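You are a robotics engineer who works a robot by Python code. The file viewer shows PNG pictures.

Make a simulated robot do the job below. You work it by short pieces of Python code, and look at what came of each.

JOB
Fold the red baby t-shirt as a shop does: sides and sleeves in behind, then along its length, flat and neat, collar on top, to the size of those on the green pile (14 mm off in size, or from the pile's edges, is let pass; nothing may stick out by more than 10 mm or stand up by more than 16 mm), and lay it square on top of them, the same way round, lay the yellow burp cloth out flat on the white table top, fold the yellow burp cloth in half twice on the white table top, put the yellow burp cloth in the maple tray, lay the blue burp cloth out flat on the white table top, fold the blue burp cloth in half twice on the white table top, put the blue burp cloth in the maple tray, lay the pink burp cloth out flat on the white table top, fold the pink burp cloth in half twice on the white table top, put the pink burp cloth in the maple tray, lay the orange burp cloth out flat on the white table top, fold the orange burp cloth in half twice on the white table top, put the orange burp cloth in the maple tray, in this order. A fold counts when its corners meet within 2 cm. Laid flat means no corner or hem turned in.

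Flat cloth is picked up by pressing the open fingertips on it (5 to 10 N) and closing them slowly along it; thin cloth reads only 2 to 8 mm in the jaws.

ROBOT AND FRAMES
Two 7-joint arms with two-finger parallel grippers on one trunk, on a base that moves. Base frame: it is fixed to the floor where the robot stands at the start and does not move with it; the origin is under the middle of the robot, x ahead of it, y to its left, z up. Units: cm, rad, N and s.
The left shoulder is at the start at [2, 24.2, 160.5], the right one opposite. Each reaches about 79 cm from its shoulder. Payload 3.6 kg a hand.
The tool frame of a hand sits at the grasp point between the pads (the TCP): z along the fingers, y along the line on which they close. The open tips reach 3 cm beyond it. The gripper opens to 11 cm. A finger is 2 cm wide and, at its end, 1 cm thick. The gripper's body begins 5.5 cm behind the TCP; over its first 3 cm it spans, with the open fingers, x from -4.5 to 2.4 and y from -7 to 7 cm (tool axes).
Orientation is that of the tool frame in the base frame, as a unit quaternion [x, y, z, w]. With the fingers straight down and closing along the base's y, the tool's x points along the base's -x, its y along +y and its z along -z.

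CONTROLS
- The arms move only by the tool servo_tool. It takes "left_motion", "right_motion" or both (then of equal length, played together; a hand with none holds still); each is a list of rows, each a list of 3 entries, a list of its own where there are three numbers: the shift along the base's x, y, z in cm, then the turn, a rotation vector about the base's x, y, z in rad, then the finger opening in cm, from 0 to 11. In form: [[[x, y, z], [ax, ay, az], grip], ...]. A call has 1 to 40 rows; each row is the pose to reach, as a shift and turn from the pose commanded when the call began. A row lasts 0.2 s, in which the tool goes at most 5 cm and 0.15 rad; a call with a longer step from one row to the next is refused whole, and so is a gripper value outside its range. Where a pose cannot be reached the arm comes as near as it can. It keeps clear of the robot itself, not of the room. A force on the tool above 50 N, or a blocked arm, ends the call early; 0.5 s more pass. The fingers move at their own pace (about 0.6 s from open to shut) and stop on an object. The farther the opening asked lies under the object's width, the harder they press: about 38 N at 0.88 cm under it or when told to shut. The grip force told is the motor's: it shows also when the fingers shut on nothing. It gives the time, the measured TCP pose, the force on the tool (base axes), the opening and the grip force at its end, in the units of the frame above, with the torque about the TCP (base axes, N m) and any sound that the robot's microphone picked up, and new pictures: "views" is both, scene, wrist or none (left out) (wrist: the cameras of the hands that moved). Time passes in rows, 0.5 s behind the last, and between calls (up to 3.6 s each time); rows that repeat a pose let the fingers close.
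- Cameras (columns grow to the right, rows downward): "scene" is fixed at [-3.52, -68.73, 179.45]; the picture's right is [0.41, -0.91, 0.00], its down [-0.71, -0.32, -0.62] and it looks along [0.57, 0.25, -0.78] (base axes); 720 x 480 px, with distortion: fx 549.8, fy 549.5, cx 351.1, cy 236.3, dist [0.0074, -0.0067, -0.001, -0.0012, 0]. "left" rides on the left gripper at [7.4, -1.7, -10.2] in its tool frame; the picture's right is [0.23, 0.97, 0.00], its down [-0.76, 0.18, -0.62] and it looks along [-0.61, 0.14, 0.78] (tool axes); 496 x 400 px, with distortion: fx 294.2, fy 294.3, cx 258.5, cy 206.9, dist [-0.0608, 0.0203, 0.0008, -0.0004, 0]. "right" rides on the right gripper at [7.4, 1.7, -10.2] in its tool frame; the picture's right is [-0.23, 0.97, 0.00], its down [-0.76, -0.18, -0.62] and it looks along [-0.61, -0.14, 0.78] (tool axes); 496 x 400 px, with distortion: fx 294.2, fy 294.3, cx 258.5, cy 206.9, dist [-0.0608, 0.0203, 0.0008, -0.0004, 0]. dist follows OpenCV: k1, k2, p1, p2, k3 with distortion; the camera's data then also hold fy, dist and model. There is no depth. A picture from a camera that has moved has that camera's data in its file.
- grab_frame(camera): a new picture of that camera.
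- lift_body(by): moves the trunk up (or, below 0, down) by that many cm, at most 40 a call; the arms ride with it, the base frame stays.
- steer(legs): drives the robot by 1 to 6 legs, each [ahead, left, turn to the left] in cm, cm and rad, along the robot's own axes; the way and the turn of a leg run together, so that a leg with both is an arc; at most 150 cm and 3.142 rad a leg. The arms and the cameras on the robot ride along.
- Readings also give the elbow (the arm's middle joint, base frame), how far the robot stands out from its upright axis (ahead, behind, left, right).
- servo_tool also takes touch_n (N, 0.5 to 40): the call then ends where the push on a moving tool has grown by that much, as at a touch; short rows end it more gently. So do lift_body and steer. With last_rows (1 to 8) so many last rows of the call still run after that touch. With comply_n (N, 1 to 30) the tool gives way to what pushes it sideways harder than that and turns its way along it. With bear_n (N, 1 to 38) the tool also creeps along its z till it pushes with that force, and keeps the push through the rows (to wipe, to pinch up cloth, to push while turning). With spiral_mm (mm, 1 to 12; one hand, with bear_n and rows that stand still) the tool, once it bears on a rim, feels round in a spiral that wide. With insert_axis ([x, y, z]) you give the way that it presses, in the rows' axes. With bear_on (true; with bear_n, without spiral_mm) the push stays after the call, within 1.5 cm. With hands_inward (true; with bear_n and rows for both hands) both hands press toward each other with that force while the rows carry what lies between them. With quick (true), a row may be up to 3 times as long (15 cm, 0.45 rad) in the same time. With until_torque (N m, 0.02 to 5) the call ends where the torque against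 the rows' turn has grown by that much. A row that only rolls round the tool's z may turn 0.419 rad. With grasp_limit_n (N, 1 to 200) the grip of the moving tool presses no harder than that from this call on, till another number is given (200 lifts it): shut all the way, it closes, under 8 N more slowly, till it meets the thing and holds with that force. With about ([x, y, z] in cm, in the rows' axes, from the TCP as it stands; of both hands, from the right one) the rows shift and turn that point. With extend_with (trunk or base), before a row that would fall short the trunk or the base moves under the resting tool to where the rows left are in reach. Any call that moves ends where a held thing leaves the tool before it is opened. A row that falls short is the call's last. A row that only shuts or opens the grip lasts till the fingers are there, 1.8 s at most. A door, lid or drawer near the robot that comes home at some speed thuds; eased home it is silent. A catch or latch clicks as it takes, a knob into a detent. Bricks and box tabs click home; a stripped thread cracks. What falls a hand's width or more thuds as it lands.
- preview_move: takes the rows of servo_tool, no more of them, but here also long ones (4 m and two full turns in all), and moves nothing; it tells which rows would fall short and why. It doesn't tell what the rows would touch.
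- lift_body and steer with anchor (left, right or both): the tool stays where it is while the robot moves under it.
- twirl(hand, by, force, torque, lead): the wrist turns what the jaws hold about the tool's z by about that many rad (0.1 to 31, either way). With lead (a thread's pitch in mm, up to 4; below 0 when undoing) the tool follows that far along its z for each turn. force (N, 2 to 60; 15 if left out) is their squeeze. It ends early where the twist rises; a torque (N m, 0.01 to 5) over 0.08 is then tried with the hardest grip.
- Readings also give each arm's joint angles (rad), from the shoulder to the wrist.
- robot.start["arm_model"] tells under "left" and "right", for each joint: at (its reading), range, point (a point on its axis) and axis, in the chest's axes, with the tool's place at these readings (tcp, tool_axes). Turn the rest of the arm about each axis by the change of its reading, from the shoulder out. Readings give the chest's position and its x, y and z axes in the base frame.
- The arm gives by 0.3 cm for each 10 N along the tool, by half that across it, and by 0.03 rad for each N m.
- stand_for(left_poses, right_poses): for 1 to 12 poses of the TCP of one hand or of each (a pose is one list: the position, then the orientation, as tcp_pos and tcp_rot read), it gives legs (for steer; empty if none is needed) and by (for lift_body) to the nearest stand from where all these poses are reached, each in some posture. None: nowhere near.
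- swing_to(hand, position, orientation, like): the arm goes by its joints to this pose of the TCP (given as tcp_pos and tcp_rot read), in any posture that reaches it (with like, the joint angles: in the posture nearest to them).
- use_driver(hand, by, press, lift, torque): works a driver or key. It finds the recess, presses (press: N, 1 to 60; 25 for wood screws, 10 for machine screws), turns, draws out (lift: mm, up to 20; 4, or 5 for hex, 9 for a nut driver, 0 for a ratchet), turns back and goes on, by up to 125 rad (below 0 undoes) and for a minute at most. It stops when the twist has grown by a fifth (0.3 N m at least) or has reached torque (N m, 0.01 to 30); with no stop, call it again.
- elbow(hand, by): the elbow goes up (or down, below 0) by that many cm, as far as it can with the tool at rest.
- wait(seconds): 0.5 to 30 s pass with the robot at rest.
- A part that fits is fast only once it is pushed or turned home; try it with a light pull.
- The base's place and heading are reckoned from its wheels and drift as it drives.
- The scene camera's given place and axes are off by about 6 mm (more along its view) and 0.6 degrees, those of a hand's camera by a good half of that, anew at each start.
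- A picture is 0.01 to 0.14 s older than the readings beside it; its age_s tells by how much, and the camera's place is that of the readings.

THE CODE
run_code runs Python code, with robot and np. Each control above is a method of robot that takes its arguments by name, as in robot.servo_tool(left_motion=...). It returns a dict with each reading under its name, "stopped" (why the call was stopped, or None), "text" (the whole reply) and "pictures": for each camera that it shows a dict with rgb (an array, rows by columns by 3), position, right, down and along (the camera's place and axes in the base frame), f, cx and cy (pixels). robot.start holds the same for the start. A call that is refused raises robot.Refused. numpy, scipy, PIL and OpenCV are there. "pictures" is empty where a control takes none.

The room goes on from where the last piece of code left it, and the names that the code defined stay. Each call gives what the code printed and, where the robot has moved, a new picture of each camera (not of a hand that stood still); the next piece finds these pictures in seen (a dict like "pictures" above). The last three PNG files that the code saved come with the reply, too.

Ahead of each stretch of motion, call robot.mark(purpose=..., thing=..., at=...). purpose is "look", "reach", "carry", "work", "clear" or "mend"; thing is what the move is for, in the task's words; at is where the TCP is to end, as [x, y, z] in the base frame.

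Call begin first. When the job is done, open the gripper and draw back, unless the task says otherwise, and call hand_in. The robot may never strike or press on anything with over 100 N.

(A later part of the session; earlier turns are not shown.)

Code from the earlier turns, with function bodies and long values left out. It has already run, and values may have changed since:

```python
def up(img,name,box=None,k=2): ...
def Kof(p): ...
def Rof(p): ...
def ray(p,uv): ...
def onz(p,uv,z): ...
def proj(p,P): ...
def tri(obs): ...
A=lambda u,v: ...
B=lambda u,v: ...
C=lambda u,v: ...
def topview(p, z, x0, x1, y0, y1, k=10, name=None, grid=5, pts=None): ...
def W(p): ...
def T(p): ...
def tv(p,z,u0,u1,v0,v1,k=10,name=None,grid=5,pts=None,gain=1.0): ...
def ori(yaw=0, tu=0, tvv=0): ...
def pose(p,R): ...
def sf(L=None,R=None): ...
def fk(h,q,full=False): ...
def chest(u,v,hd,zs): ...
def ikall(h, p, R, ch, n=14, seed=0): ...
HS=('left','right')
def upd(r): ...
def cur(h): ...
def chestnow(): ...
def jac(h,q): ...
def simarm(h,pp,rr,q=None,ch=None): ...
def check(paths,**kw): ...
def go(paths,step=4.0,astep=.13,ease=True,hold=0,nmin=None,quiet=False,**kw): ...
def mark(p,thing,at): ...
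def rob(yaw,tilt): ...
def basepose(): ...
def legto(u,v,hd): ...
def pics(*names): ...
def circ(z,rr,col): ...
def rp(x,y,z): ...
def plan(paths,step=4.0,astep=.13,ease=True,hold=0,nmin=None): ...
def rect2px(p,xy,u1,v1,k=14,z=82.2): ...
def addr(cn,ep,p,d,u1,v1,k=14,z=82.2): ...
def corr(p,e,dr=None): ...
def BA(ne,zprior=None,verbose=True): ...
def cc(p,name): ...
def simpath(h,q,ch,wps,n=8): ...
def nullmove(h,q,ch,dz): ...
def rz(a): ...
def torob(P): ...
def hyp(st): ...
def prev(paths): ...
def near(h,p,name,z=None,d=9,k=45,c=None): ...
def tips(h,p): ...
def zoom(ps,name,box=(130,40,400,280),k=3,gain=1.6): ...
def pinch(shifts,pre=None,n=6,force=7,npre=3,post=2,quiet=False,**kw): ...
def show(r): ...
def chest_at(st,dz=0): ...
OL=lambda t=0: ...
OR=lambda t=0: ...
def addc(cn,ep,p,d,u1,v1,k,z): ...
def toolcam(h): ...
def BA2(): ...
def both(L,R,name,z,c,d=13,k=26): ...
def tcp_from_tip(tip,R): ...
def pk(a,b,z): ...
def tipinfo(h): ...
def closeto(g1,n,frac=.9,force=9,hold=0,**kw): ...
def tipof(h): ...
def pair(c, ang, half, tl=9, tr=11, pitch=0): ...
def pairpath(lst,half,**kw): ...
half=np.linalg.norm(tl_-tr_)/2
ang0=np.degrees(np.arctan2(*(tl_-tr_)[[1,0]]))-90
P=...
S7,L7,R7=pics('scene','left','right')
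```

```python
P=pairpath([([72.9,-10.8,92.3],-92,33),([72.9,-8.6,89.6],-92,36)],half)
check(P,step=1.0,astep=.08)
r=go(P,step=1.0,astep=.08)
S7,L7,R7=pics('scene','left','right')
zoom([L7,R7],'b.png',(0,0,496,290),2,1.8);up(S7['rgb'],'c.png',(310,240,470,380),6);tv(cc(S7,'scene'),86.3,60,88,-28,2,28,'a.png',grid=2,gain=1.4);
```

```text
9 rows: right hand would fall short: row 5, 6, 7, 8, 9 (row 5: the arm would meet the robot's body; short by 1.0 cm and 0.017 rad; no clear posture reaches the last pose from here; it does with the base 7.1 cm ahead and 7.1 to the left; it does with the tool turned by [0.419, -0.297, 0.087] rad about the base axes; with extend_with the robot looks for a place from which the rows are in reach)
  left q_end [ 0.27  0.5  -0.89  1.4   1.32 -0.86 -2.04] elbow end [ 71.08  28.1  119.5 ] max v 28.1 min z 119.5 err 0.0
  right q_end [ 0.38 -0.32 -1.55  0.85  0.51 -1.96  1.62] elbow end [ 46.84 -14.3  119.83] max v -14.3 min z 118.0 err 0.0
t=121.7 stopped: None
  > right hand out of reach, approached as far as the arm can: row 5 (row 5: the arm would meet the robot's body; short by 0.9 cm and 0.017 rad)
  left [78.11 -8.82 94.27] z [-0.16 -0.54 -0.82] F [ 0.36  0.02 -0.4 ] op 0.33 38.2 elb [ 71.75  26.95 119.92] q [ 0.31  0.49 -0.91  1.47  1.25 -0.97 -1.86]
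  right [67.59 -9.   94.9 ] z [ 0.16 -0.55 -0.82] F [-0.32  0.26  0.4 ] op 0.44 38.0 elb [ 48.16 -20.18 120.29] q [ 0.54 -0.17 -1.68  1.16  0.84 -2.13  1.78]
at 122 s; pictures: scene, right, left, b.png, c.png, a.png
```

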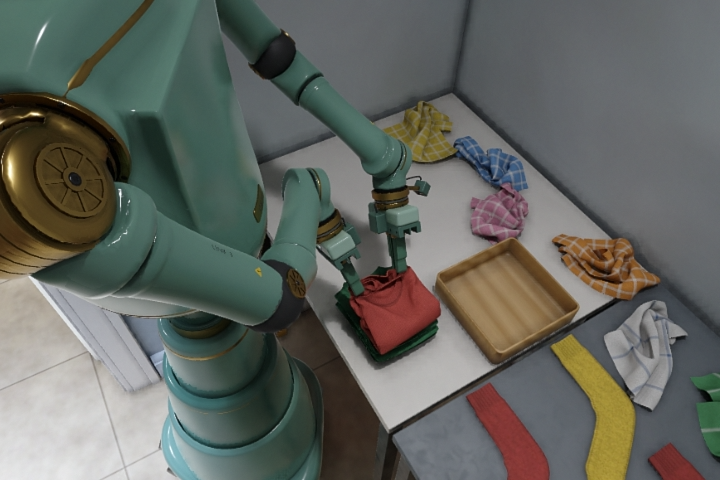

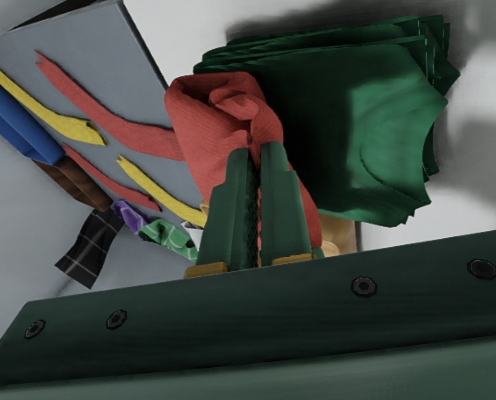

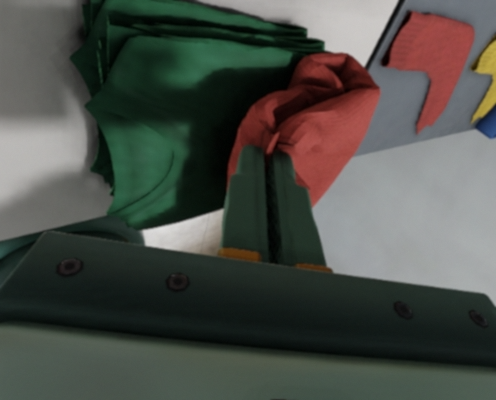

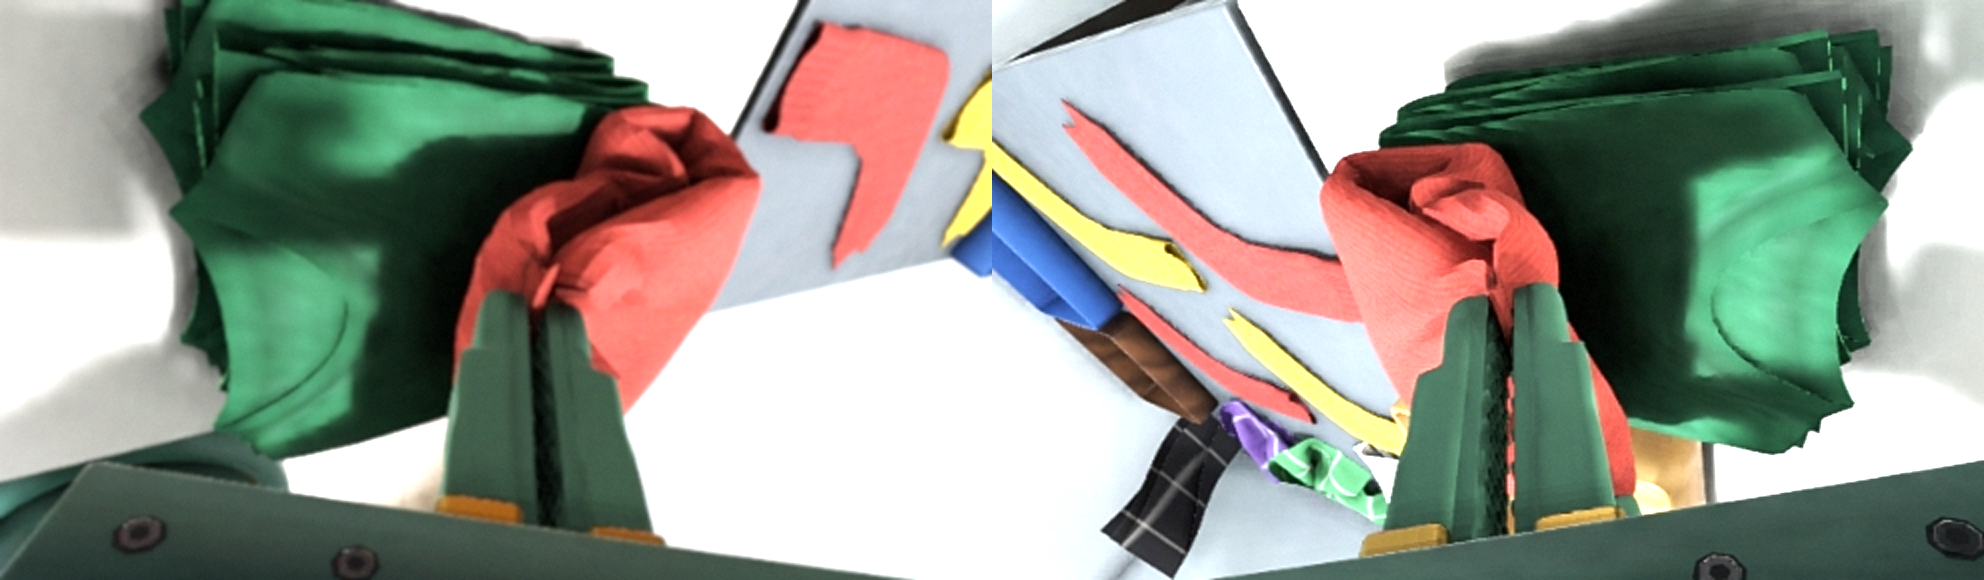

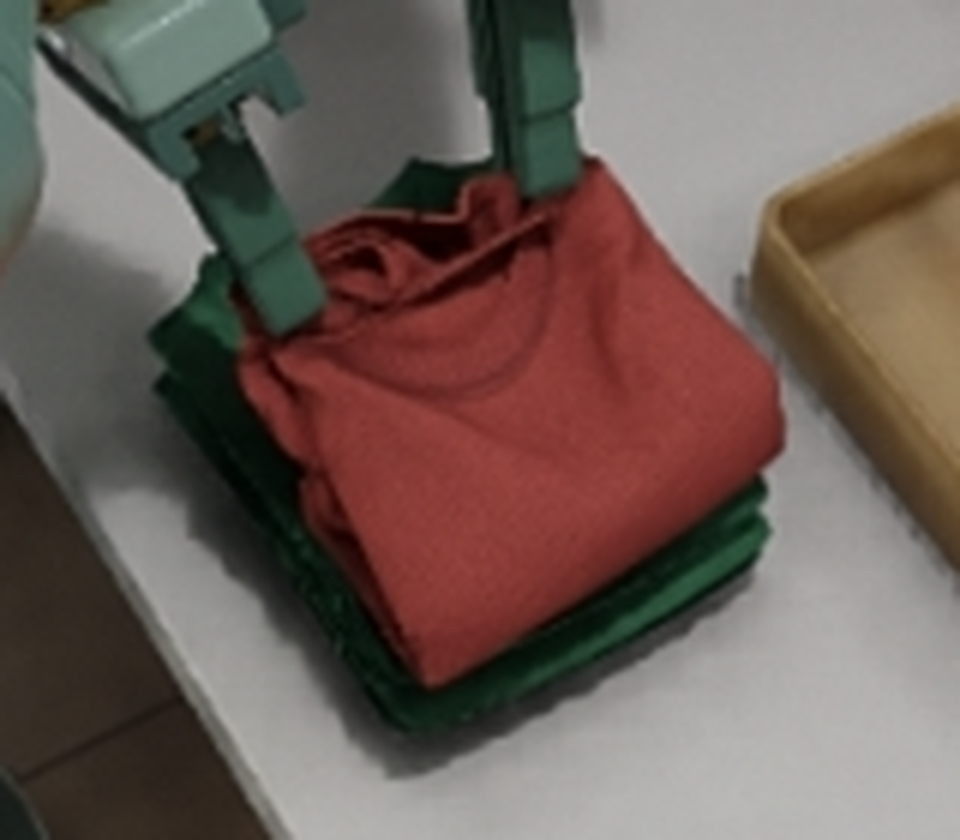

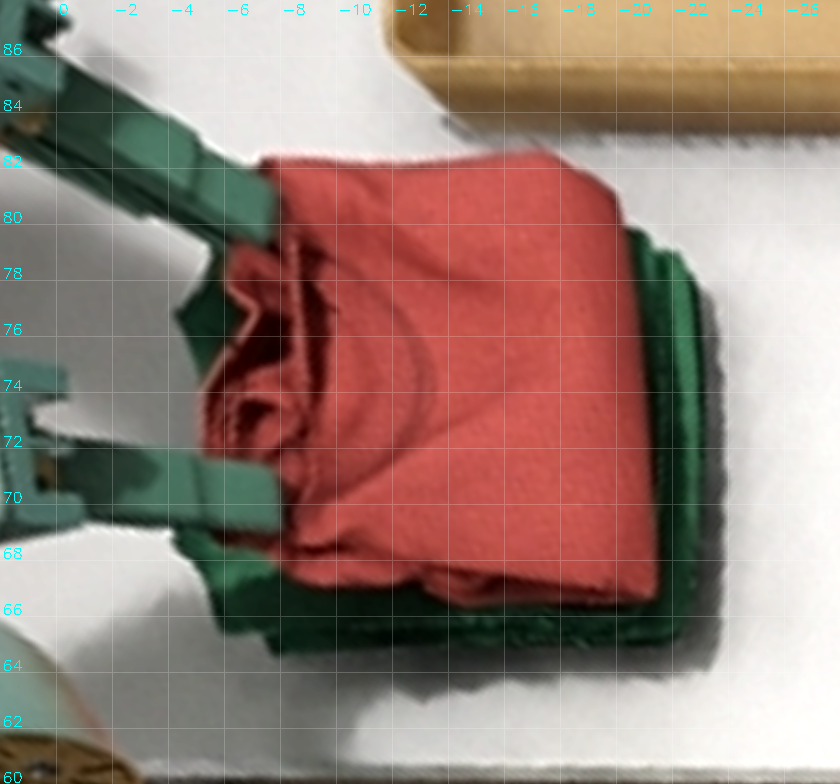

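```python
for pit in (15,5):
    P=pairpath([([72.9,-8.9,90.5],-92,(pit+33)/2),([72.9,-7.6,87.8],-92,pit),([72.9,-2,86.8],-92,pit-15)],half)
    check(P,step=1.0,astep=.08)
```

```text
12 rows: every row is in reach
  left q_end [ 0.44  0.41 -1.08  1.31  1.22 -1.52 -1.43] elbow end [ 73.62  23.11 120.25] max v 27.0 min z 119.8 err 0.0
  right q_end [ 0.56 -0.1  -1.72  1.17  0.8  -1.35  1.46] elbow end [ 47.83 -22.66 120.09] max v -20.6 min z 120.1 err 0.0
14 rows: every row is in reach
  left q_end [ 0.52  0.3  -1.13  1.17  1.26 -1.71 -1.32] elbow end [ 73.78  19.15 120.44] max v 26.9 min z 119.8 err 0.0
  right q_end [ 0.57 -0.   -1.68  1.23  0.84 -1.15  1.3 ] elbow end [ 46.73 -25.56 119.93] max v -20.8 min z 119.9 err 0.0
at 122 s; pictures: scene
```

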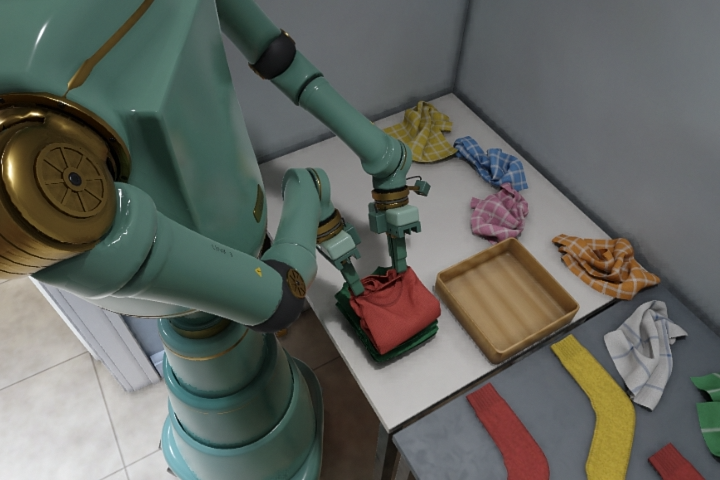

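```python
P=pairpath([([72.9,-8.7,90.7],-92,24),([72.9,-7.4,88.0],-92,15)],half)
r=go(P,step=.9,astep=.06)
S7,L7,R7=pics('scene','left','right')
zoom([L7,R7],'b.png',(0,0,496,290),2,1.8);up(S7['rgb'],'c.png',(310,240,470,380),6);tv(cc(S7,'scene'),86.8,60,88,-28,2,28,'a.png',grid=2,gain=1.4);
```

```text
t=123.8 stopped: None
  left [78.18 -6.91 90.78] z [-0.16 -0.26 -0.95] F [ 0.02 -0.36  1.4 ] op 0.33 38.0 elb [ 72.81  23.31 119.61] q [ 0.4   0.41 -0.99  1.33  1.18 -1.26 -1.62]
  right [67.7  -6.54 90.92] z [ 0.18 -0.27 -0.94] F [-0.48  0.64  1.7 ] op 0.44 38.1 elb [ 47.72 -22.55 120.15] q [ 0.56 -0.11 -1.71  1.17  0.78 -1.67  1.59]
at 124 s; pictures: scene, right, left, b.png, c.png, a.png
```

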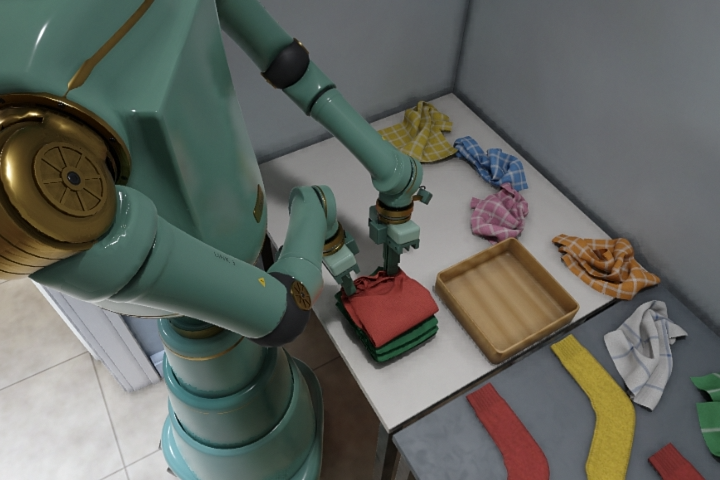

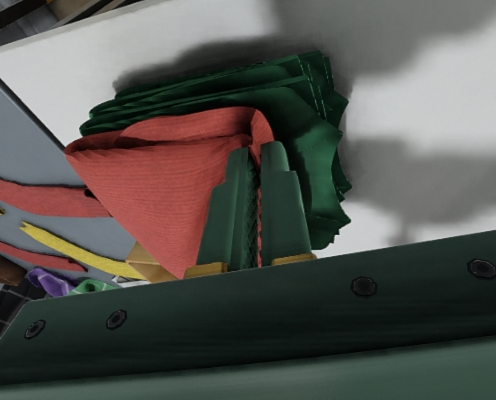

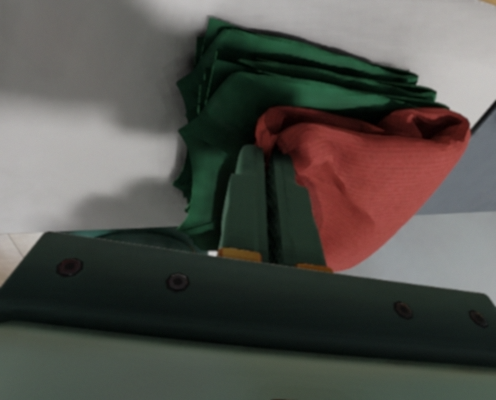

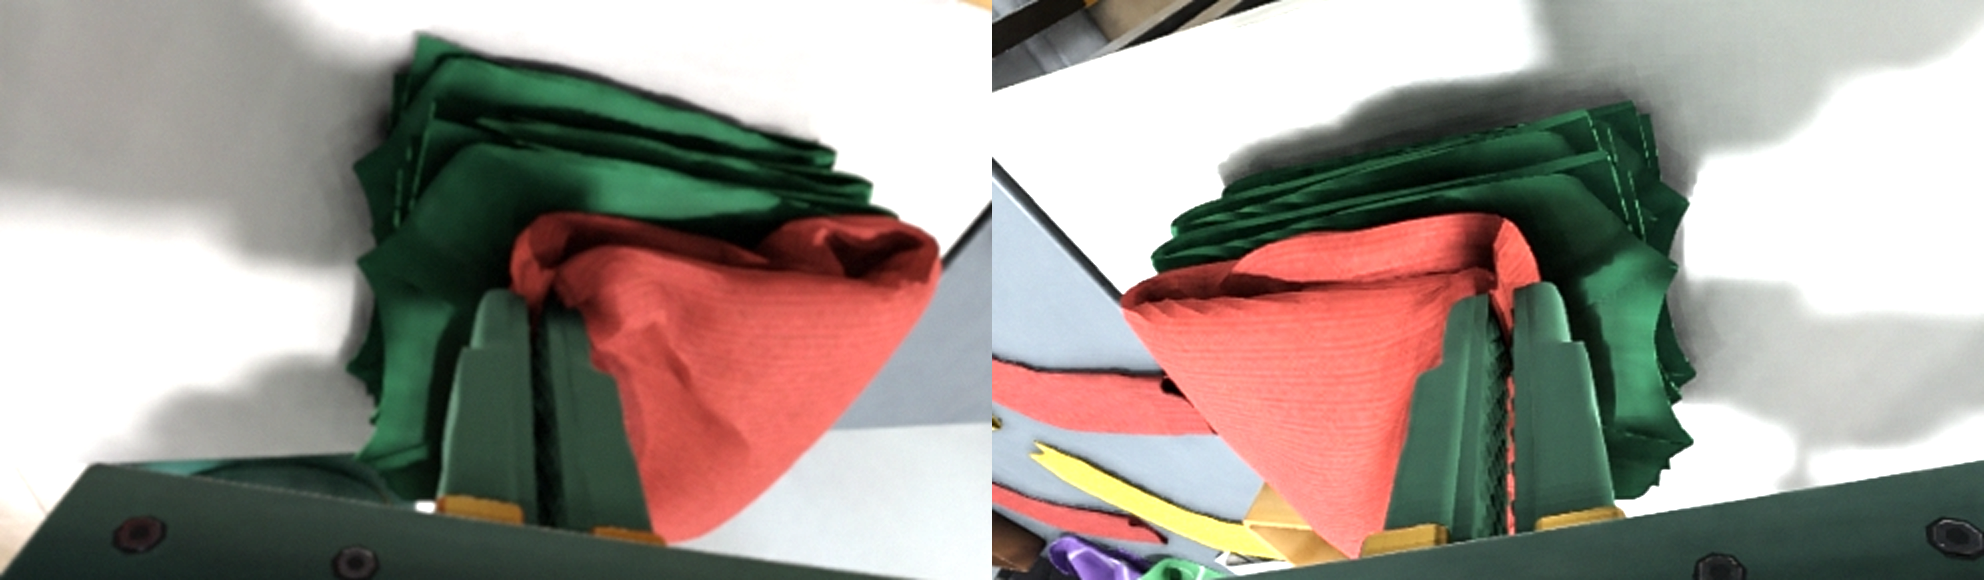

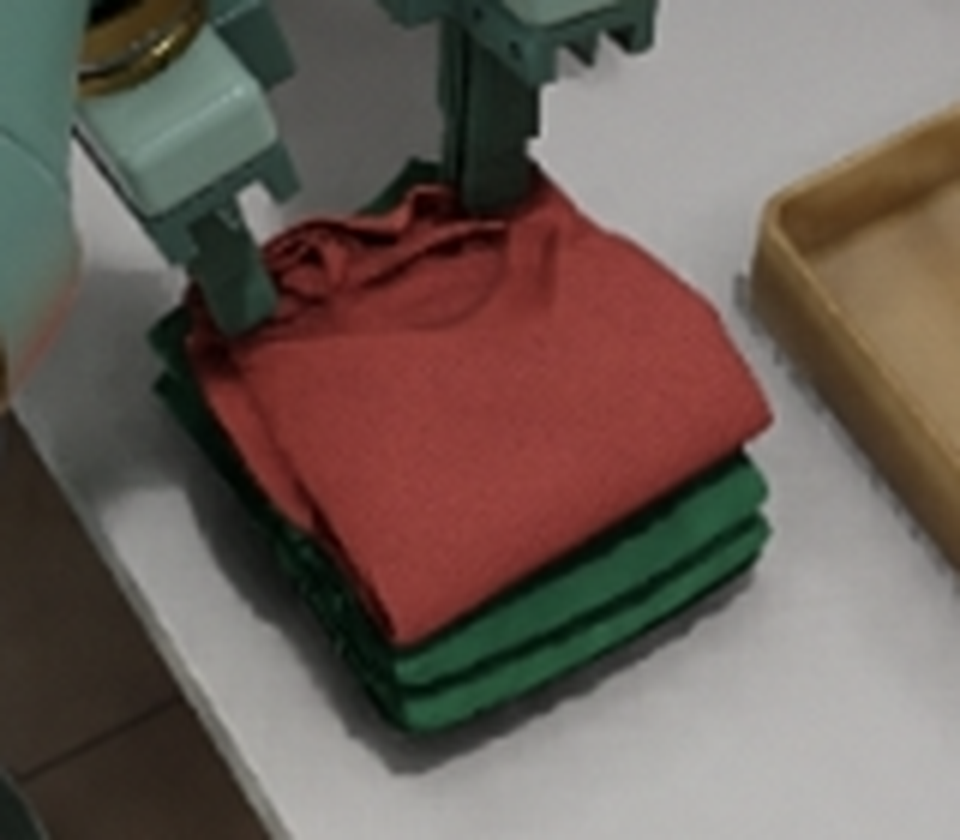

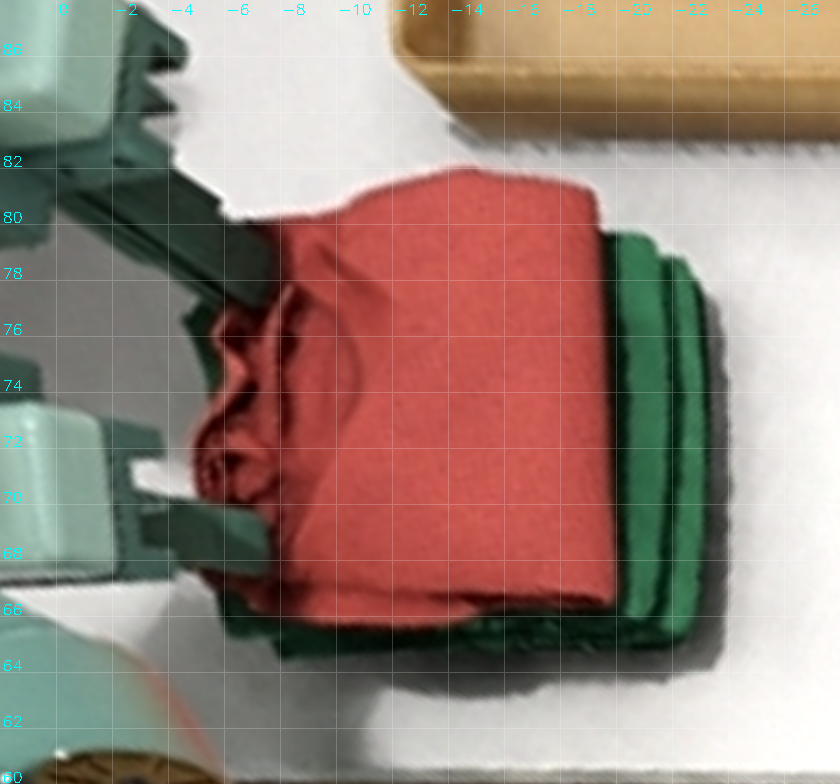

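```python
Lc,Rc_,Sc=cc(L7,'left'),cc(R7,'right'),cc(S7,'scene')
Cs=lambda x,y:(310+(x+.5)/6-.5,240+(y+.5)/6-.5)
def tp(n,*o):
    X,e=tri(o);print(n,T(X),[float(a) for a in e]);return T(X)
tp('green neck far',(Lc,(179,131)),(Rc_,(346,220)));tp('green neck near',(Lc,(181,231)),(Rc_,(342,133)))
tp('green neck far S',(Sc,Cs(413,158)),(Lc,(179,131)),(Rc_,(346,220)))
print(T(onz(Sc,Cs(413,158),84.85)))
tp('red fold near',(Sc,Cs(398,645)),(Rc_,(65,151)),(Lc,(336,271)));tp('red fold far',(Sc,Cs(772,422)),(Lc,(470,128)))
tp('green fold near',(Sc,Cs(405,682)),(Rc_,(81,130)));tp('green fold far',(Sc,Cs(768,492)),(Lc,(447,107)))
print(tipof('left'),tipof('right'))
```

```text
green neck far [77.4  -3.77 84.99] [0.16, 0.16]
green neck near [69.02 -3.72 85.52] [0.14, 0.14]
green neck far S [77.35 -3.7  85.06] [0.15, 0.12, 0.22]
[77.42 -3.41 84.85]
red fold near [ 65.75 -19.04  88.09] [1.34, 0.5, 1.48]
red fold far [ 80.63 -19.74  88.  ] [0.08, 0.08]
green fold near [ 66.53 -20.47  85.47] [0.13, 0.13]
green fold far [ 80.33 -20.61  85.12] [0.11, 0.11]
[77.69 -7.68 87.92] [68.25 -7.35 88.09]
at 124 s; pictures: none, as the robot has not moved
```

```python
mark('clear','red baby t-shirt',[78,-5,93])
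P=pairpath([([72.9,-8.1,87.6],-92,15),([72.9,-6.6,87.6],-92,13),([72.9,-5.4,88.0],-92,10),([72.9,-4.5,91.0],-92,5)],half)
for h in HS: P[h]=[(a[0],a[1],g) for a,g in zip(P[h],(0,3,3,3))]
check(P,step=[.5,.4,.7,1.5],astep=.06)
r=go(P,step=[.5,.4,.7,1.5],astep=.06,ease=False)
S7,L7,R7=pics('scene','left','right')
zoom([L7,R7],'b.png',(0,0,496,290),2,1.8);up(S7['rgb'],'c.png',(310,240,470,380),6);tv(cc(S7,'scene'),87.2,60,88,-28,2,28,'a.png',grid=2,gain=1.4);
```

```text
11 rows: every row is in reach
  left q_end [ 0.45  0.45 -1.04  1.47  1.26 -1.57 -1.37] elbow end [ 74.35  24.06 120.77] max v 24.1 min z 119.6 err 0.0
  right q_end [ 0.58 -0.04 -1.65  1.37  0.86 -1.63  1.56] elbow end [ 47.58 -24.79 120.25] max v -22.4 min z 120.1 err 0.0
t=126.4 stopped: None
  left [77.98 -4.24 93.97] z [-0.16 -0.08 -0.98] F [ 0.   0.  -0.4] op 2.98 0.2 elb [ 74.45  24.08 120.84] q [ 0.46  0.45 -1.04  1.47  1.27 -1.57 -1.36]
  right [67.45 -4.13 94.02] z [ 0.19 -0.09 -0.98] F [-0.6 -0.2 -1.1] op 3.0 0.1 elb [ 47.61 -25.07 120.41] q [ 0.59 -0.04 -1.66  1.37  0.86 -1.63  1.57]
at 126 s; pictures: scene, right, left, b.png, c.png, a.png
```

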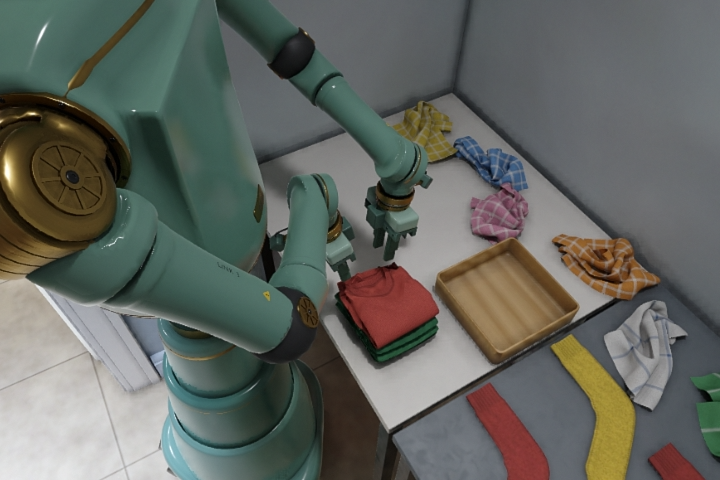

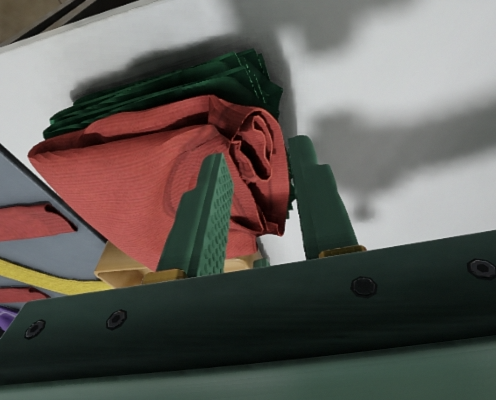

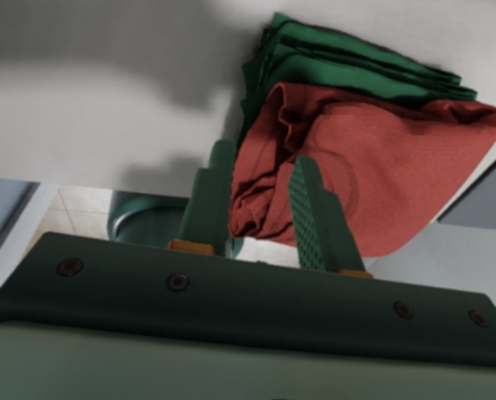

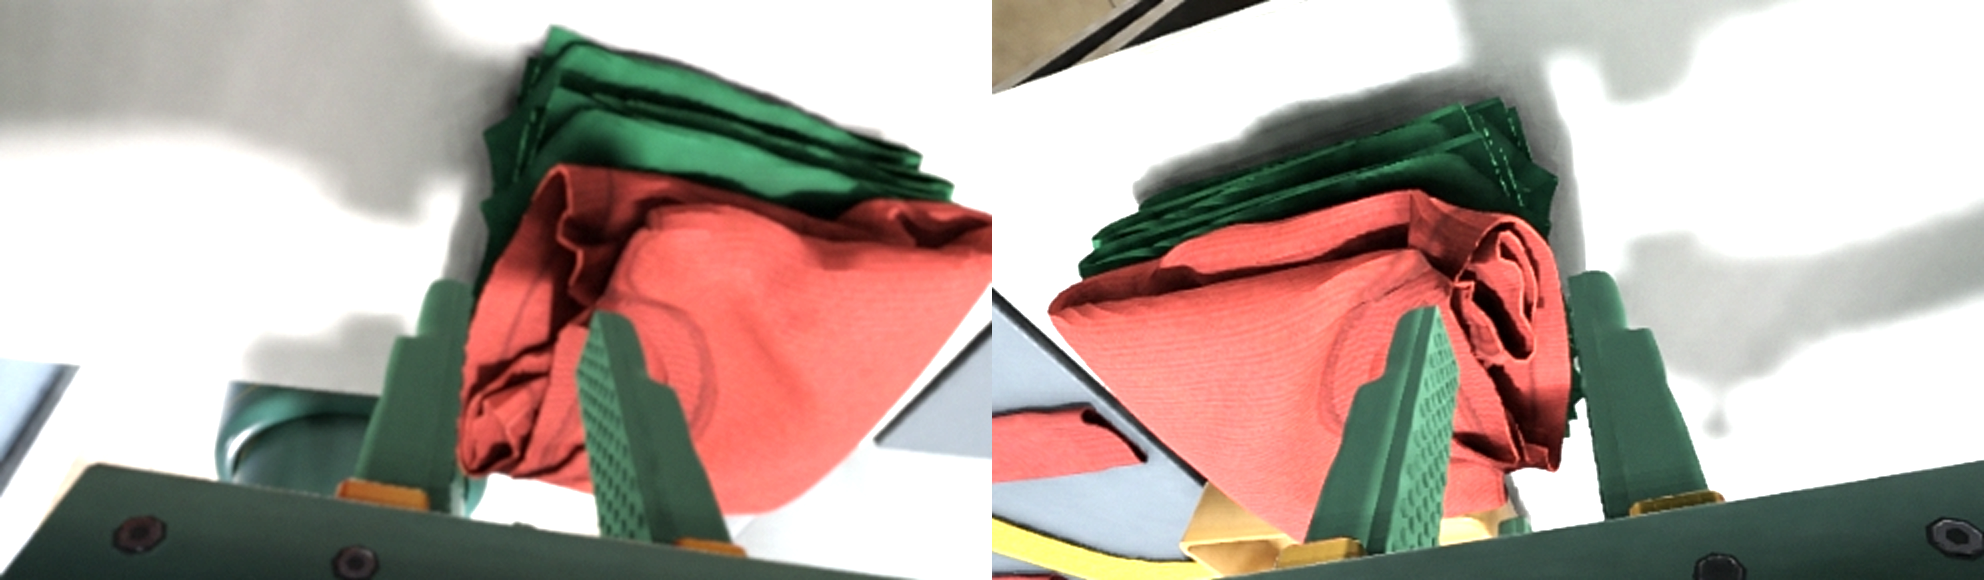

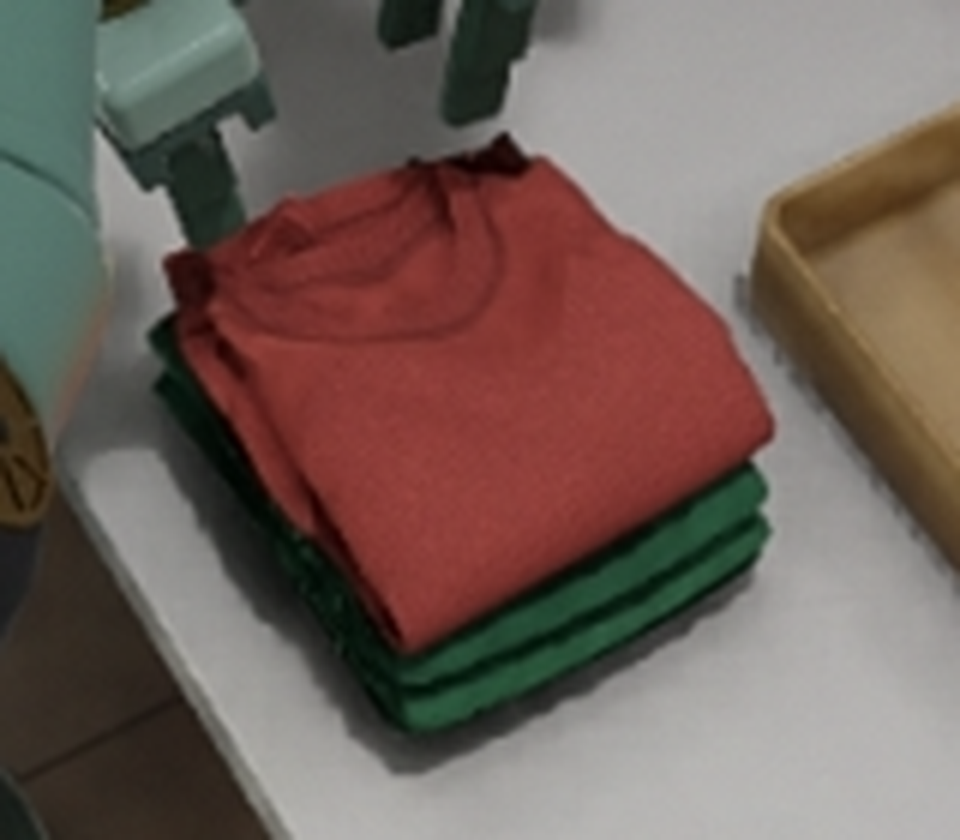

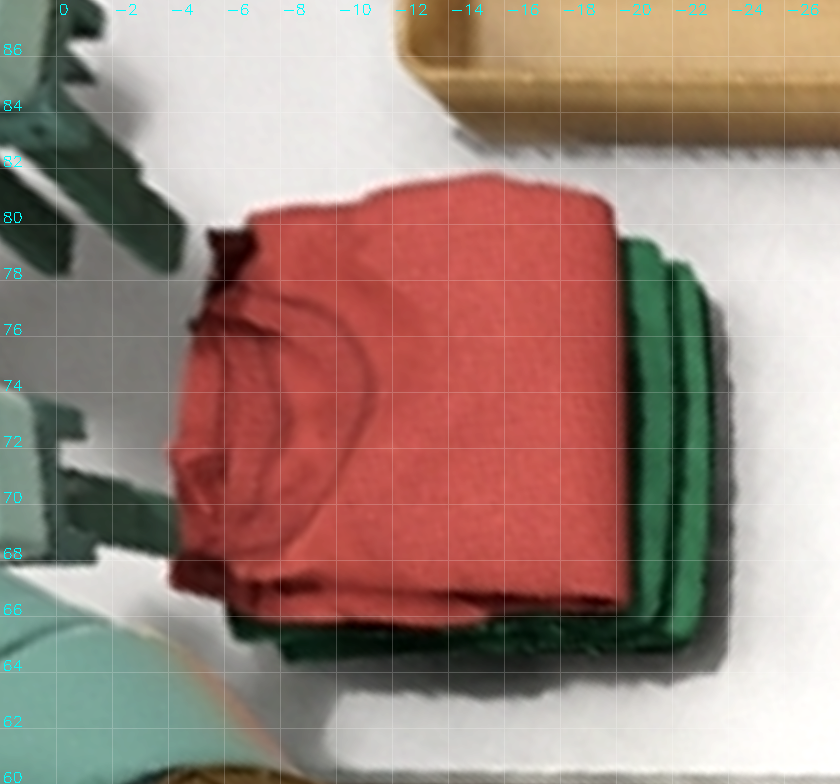

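```python
Lc,Rc_,Sc=cc(L7,'left'),cc(R7,'right'),cc(S7,'scene')
zoom([L7],'a.png',(210,60,400,270),6,2.0);zoom([R7],'b.png',(140,80,310,260),7,2.0)
tp('hem far corner',(Sc,Cs(505,133)),(Lc,(279,84)),(Rc_,(283,234)))
tp('far shoulder',(Sc,Cs(545,158)),(Lc,(326,105)))
tp('collar front',(Sc,Cs(440,325)),(Lc,(356,186)),(Rc_,(164,195)))
```

```text
hem far corner [79.92 -5.51 87.18] [0.19, 0.18, 0.21]
far shoulder [79.86 -7.81 88.45] [0.13, 0.13]
collar front [ 73.1  -12.52  87.97] [1.09, 0.82, 0.96]
at 126 s; pictures: a.png, b.png
```

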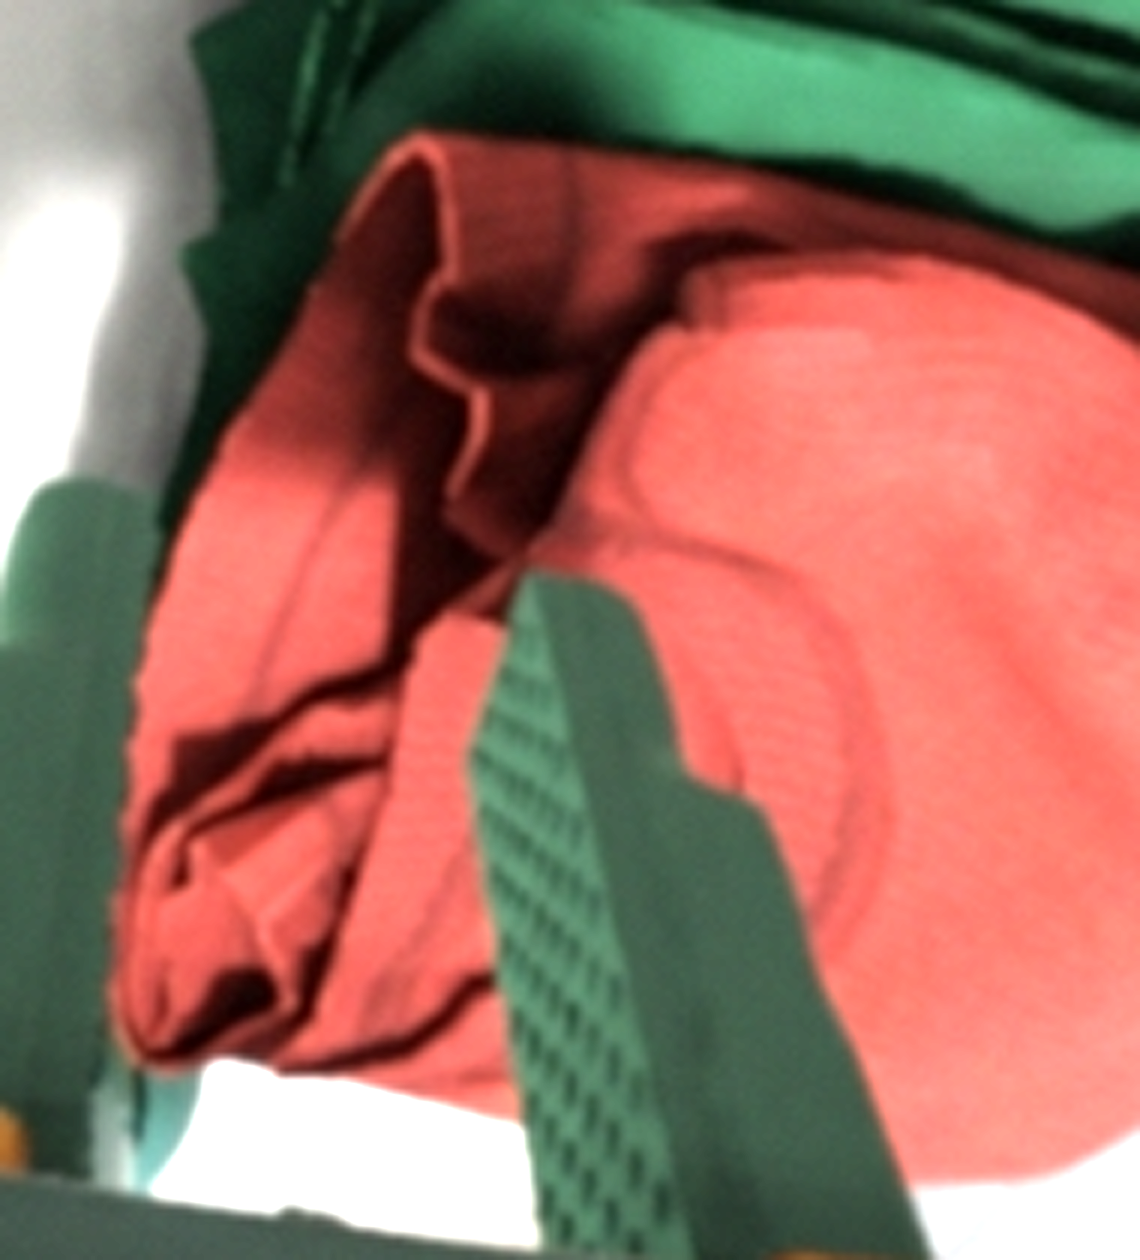

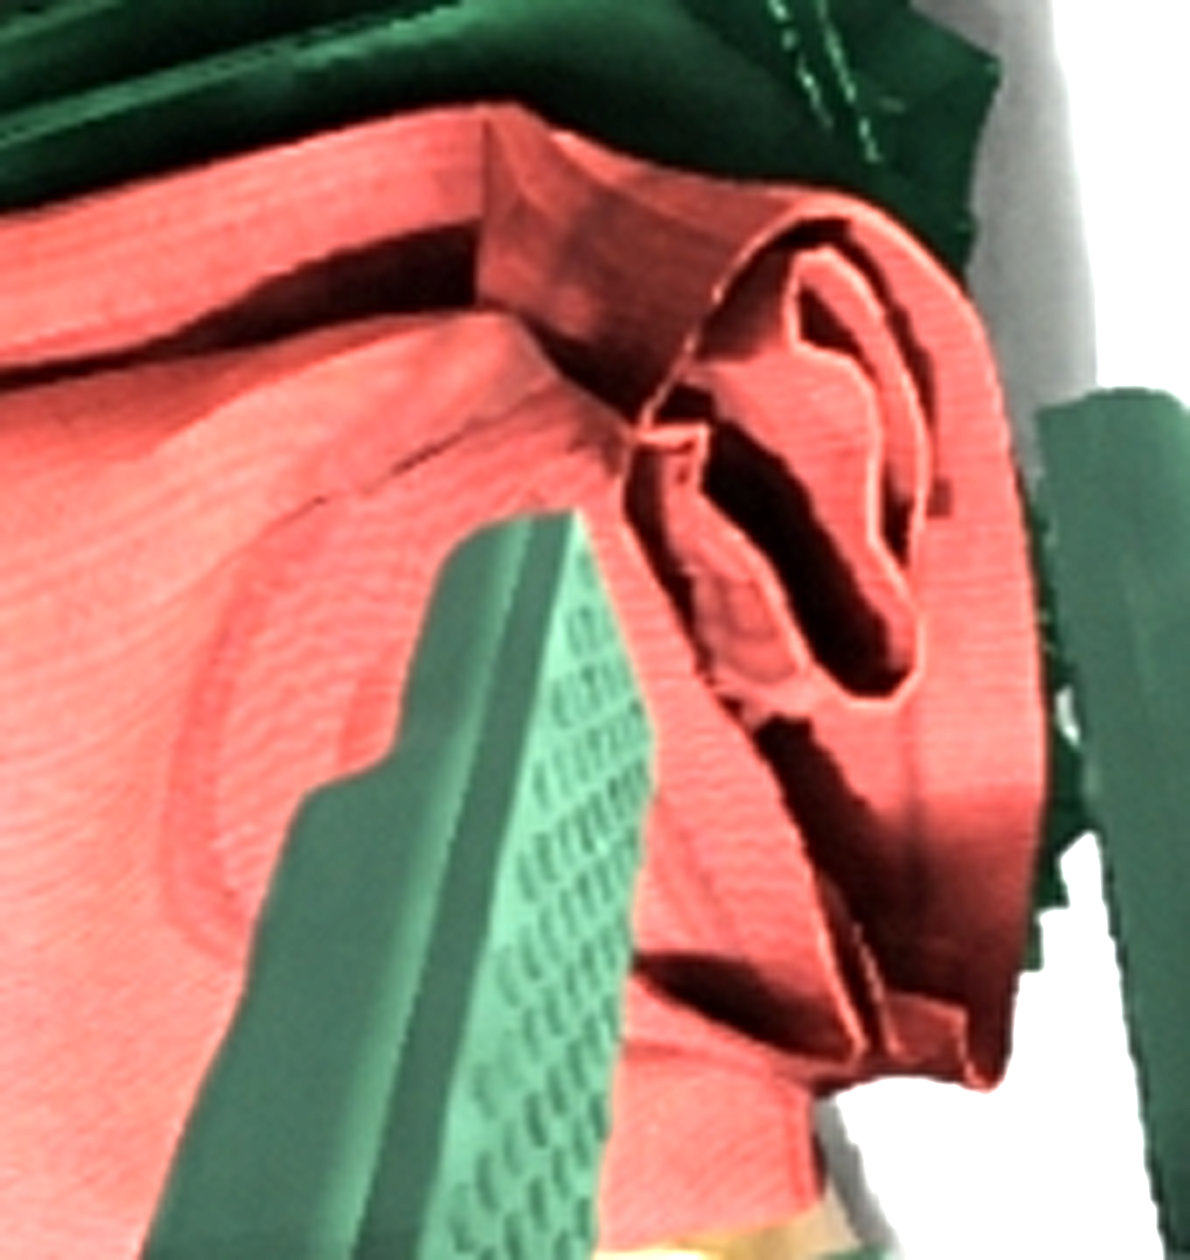

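```python
ZL=lambda x,y:(210+(x+.5)/6-.5,60+(y+.5)/6-.5);ZR=lambda x,y:(140+(x+.5)/7-.5,80+(y+.5)/7-.5)
tp('neck far',(Lc,ZL(440,615)),(Rc_,ZR(860,1050)),(Sc,Cs(437,178)))
tp('neck near',(Lc,ZL(280,1068)),(Rc_,ZR(635,440)),(Sc,Cs(215,275)))
tp('hem near curl',(Lc,ZL(140,1055)),(Rc_,ZR(830,200)),(Sc,Cs(168,262)))
tp('flap tip',(Lc,ZL(190,840)),(Rc_,ZR(905,690)),(Sc,Cs(285,203)))
tp('hem far corner',(Lc,ZL(420,135)),(Rc_,ZR(995,1085)),(Sc,Cs(505,133)))
tp('far shoulder',(Lc,ZL(690,275)),(Rc_,ZR(815,1100)),(Sc,Cs(545,158)))
tp('near shoulder',(Rc_,ZR(505,315)),(Sc,Cs(215,322)))
tp('near hem side',(Rc_,ZR(495,102)),(Sc,Cs(182,345)))
tp('red fold near',(Sc,Cs(402,650)),(Rc_,(28,154)))
up(S7['rgb'],'c.png',(330,255,410,315),14)
```

```text
neck far [76.17 -6.6  88.98] [0.15, 0.27, 0.3]
neck near [68.   -6.34 88.76] [0.09, 0.25, 0.26]
hem near curl [67.01 -4.55 87.85] [0.12, 0.2, 0.12]
flap tip [71.62 -4.77 88.29] [0.21, 0.32, 0.28]
hem far corner [79.97 -5.56 87.17] [0.24, 0.29, 0.25]
far shoulder [79.66 -7.87 87.94] [0.17, 0.43, 0.45]
near shoulder [67.33 -7.31 87.73] [0.18, 0.18]
near hem side [66.17 -7.02 86.67] [0.07, 0.07]
red fold near [ 66.39 -20.39  87.64] [0.15, 0.15]
at 126 s; pictures: c.png
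```

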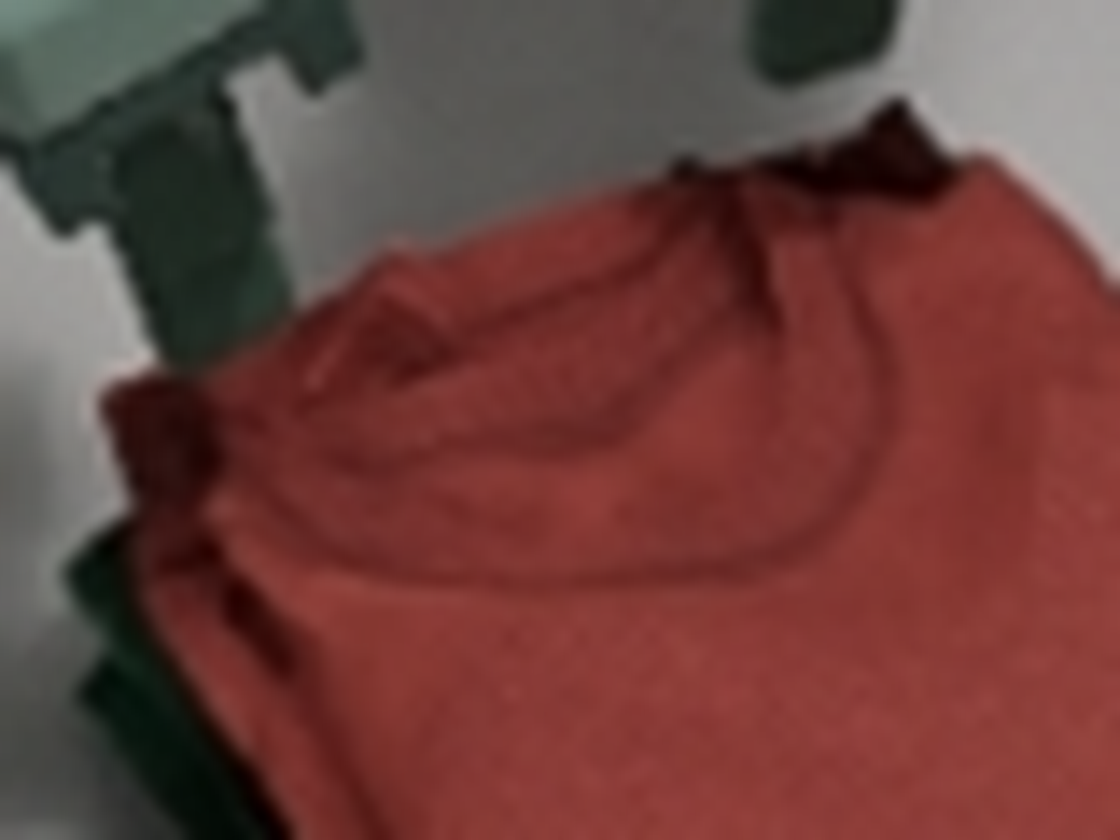

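```python
zoom([L7],'a.png',(240,40,496,200),6,2.2);zoom([R7],'b.png',(10,50,300,200),5,2.0)
```

```text
at 126 s; pictures: a.png, b.png
```

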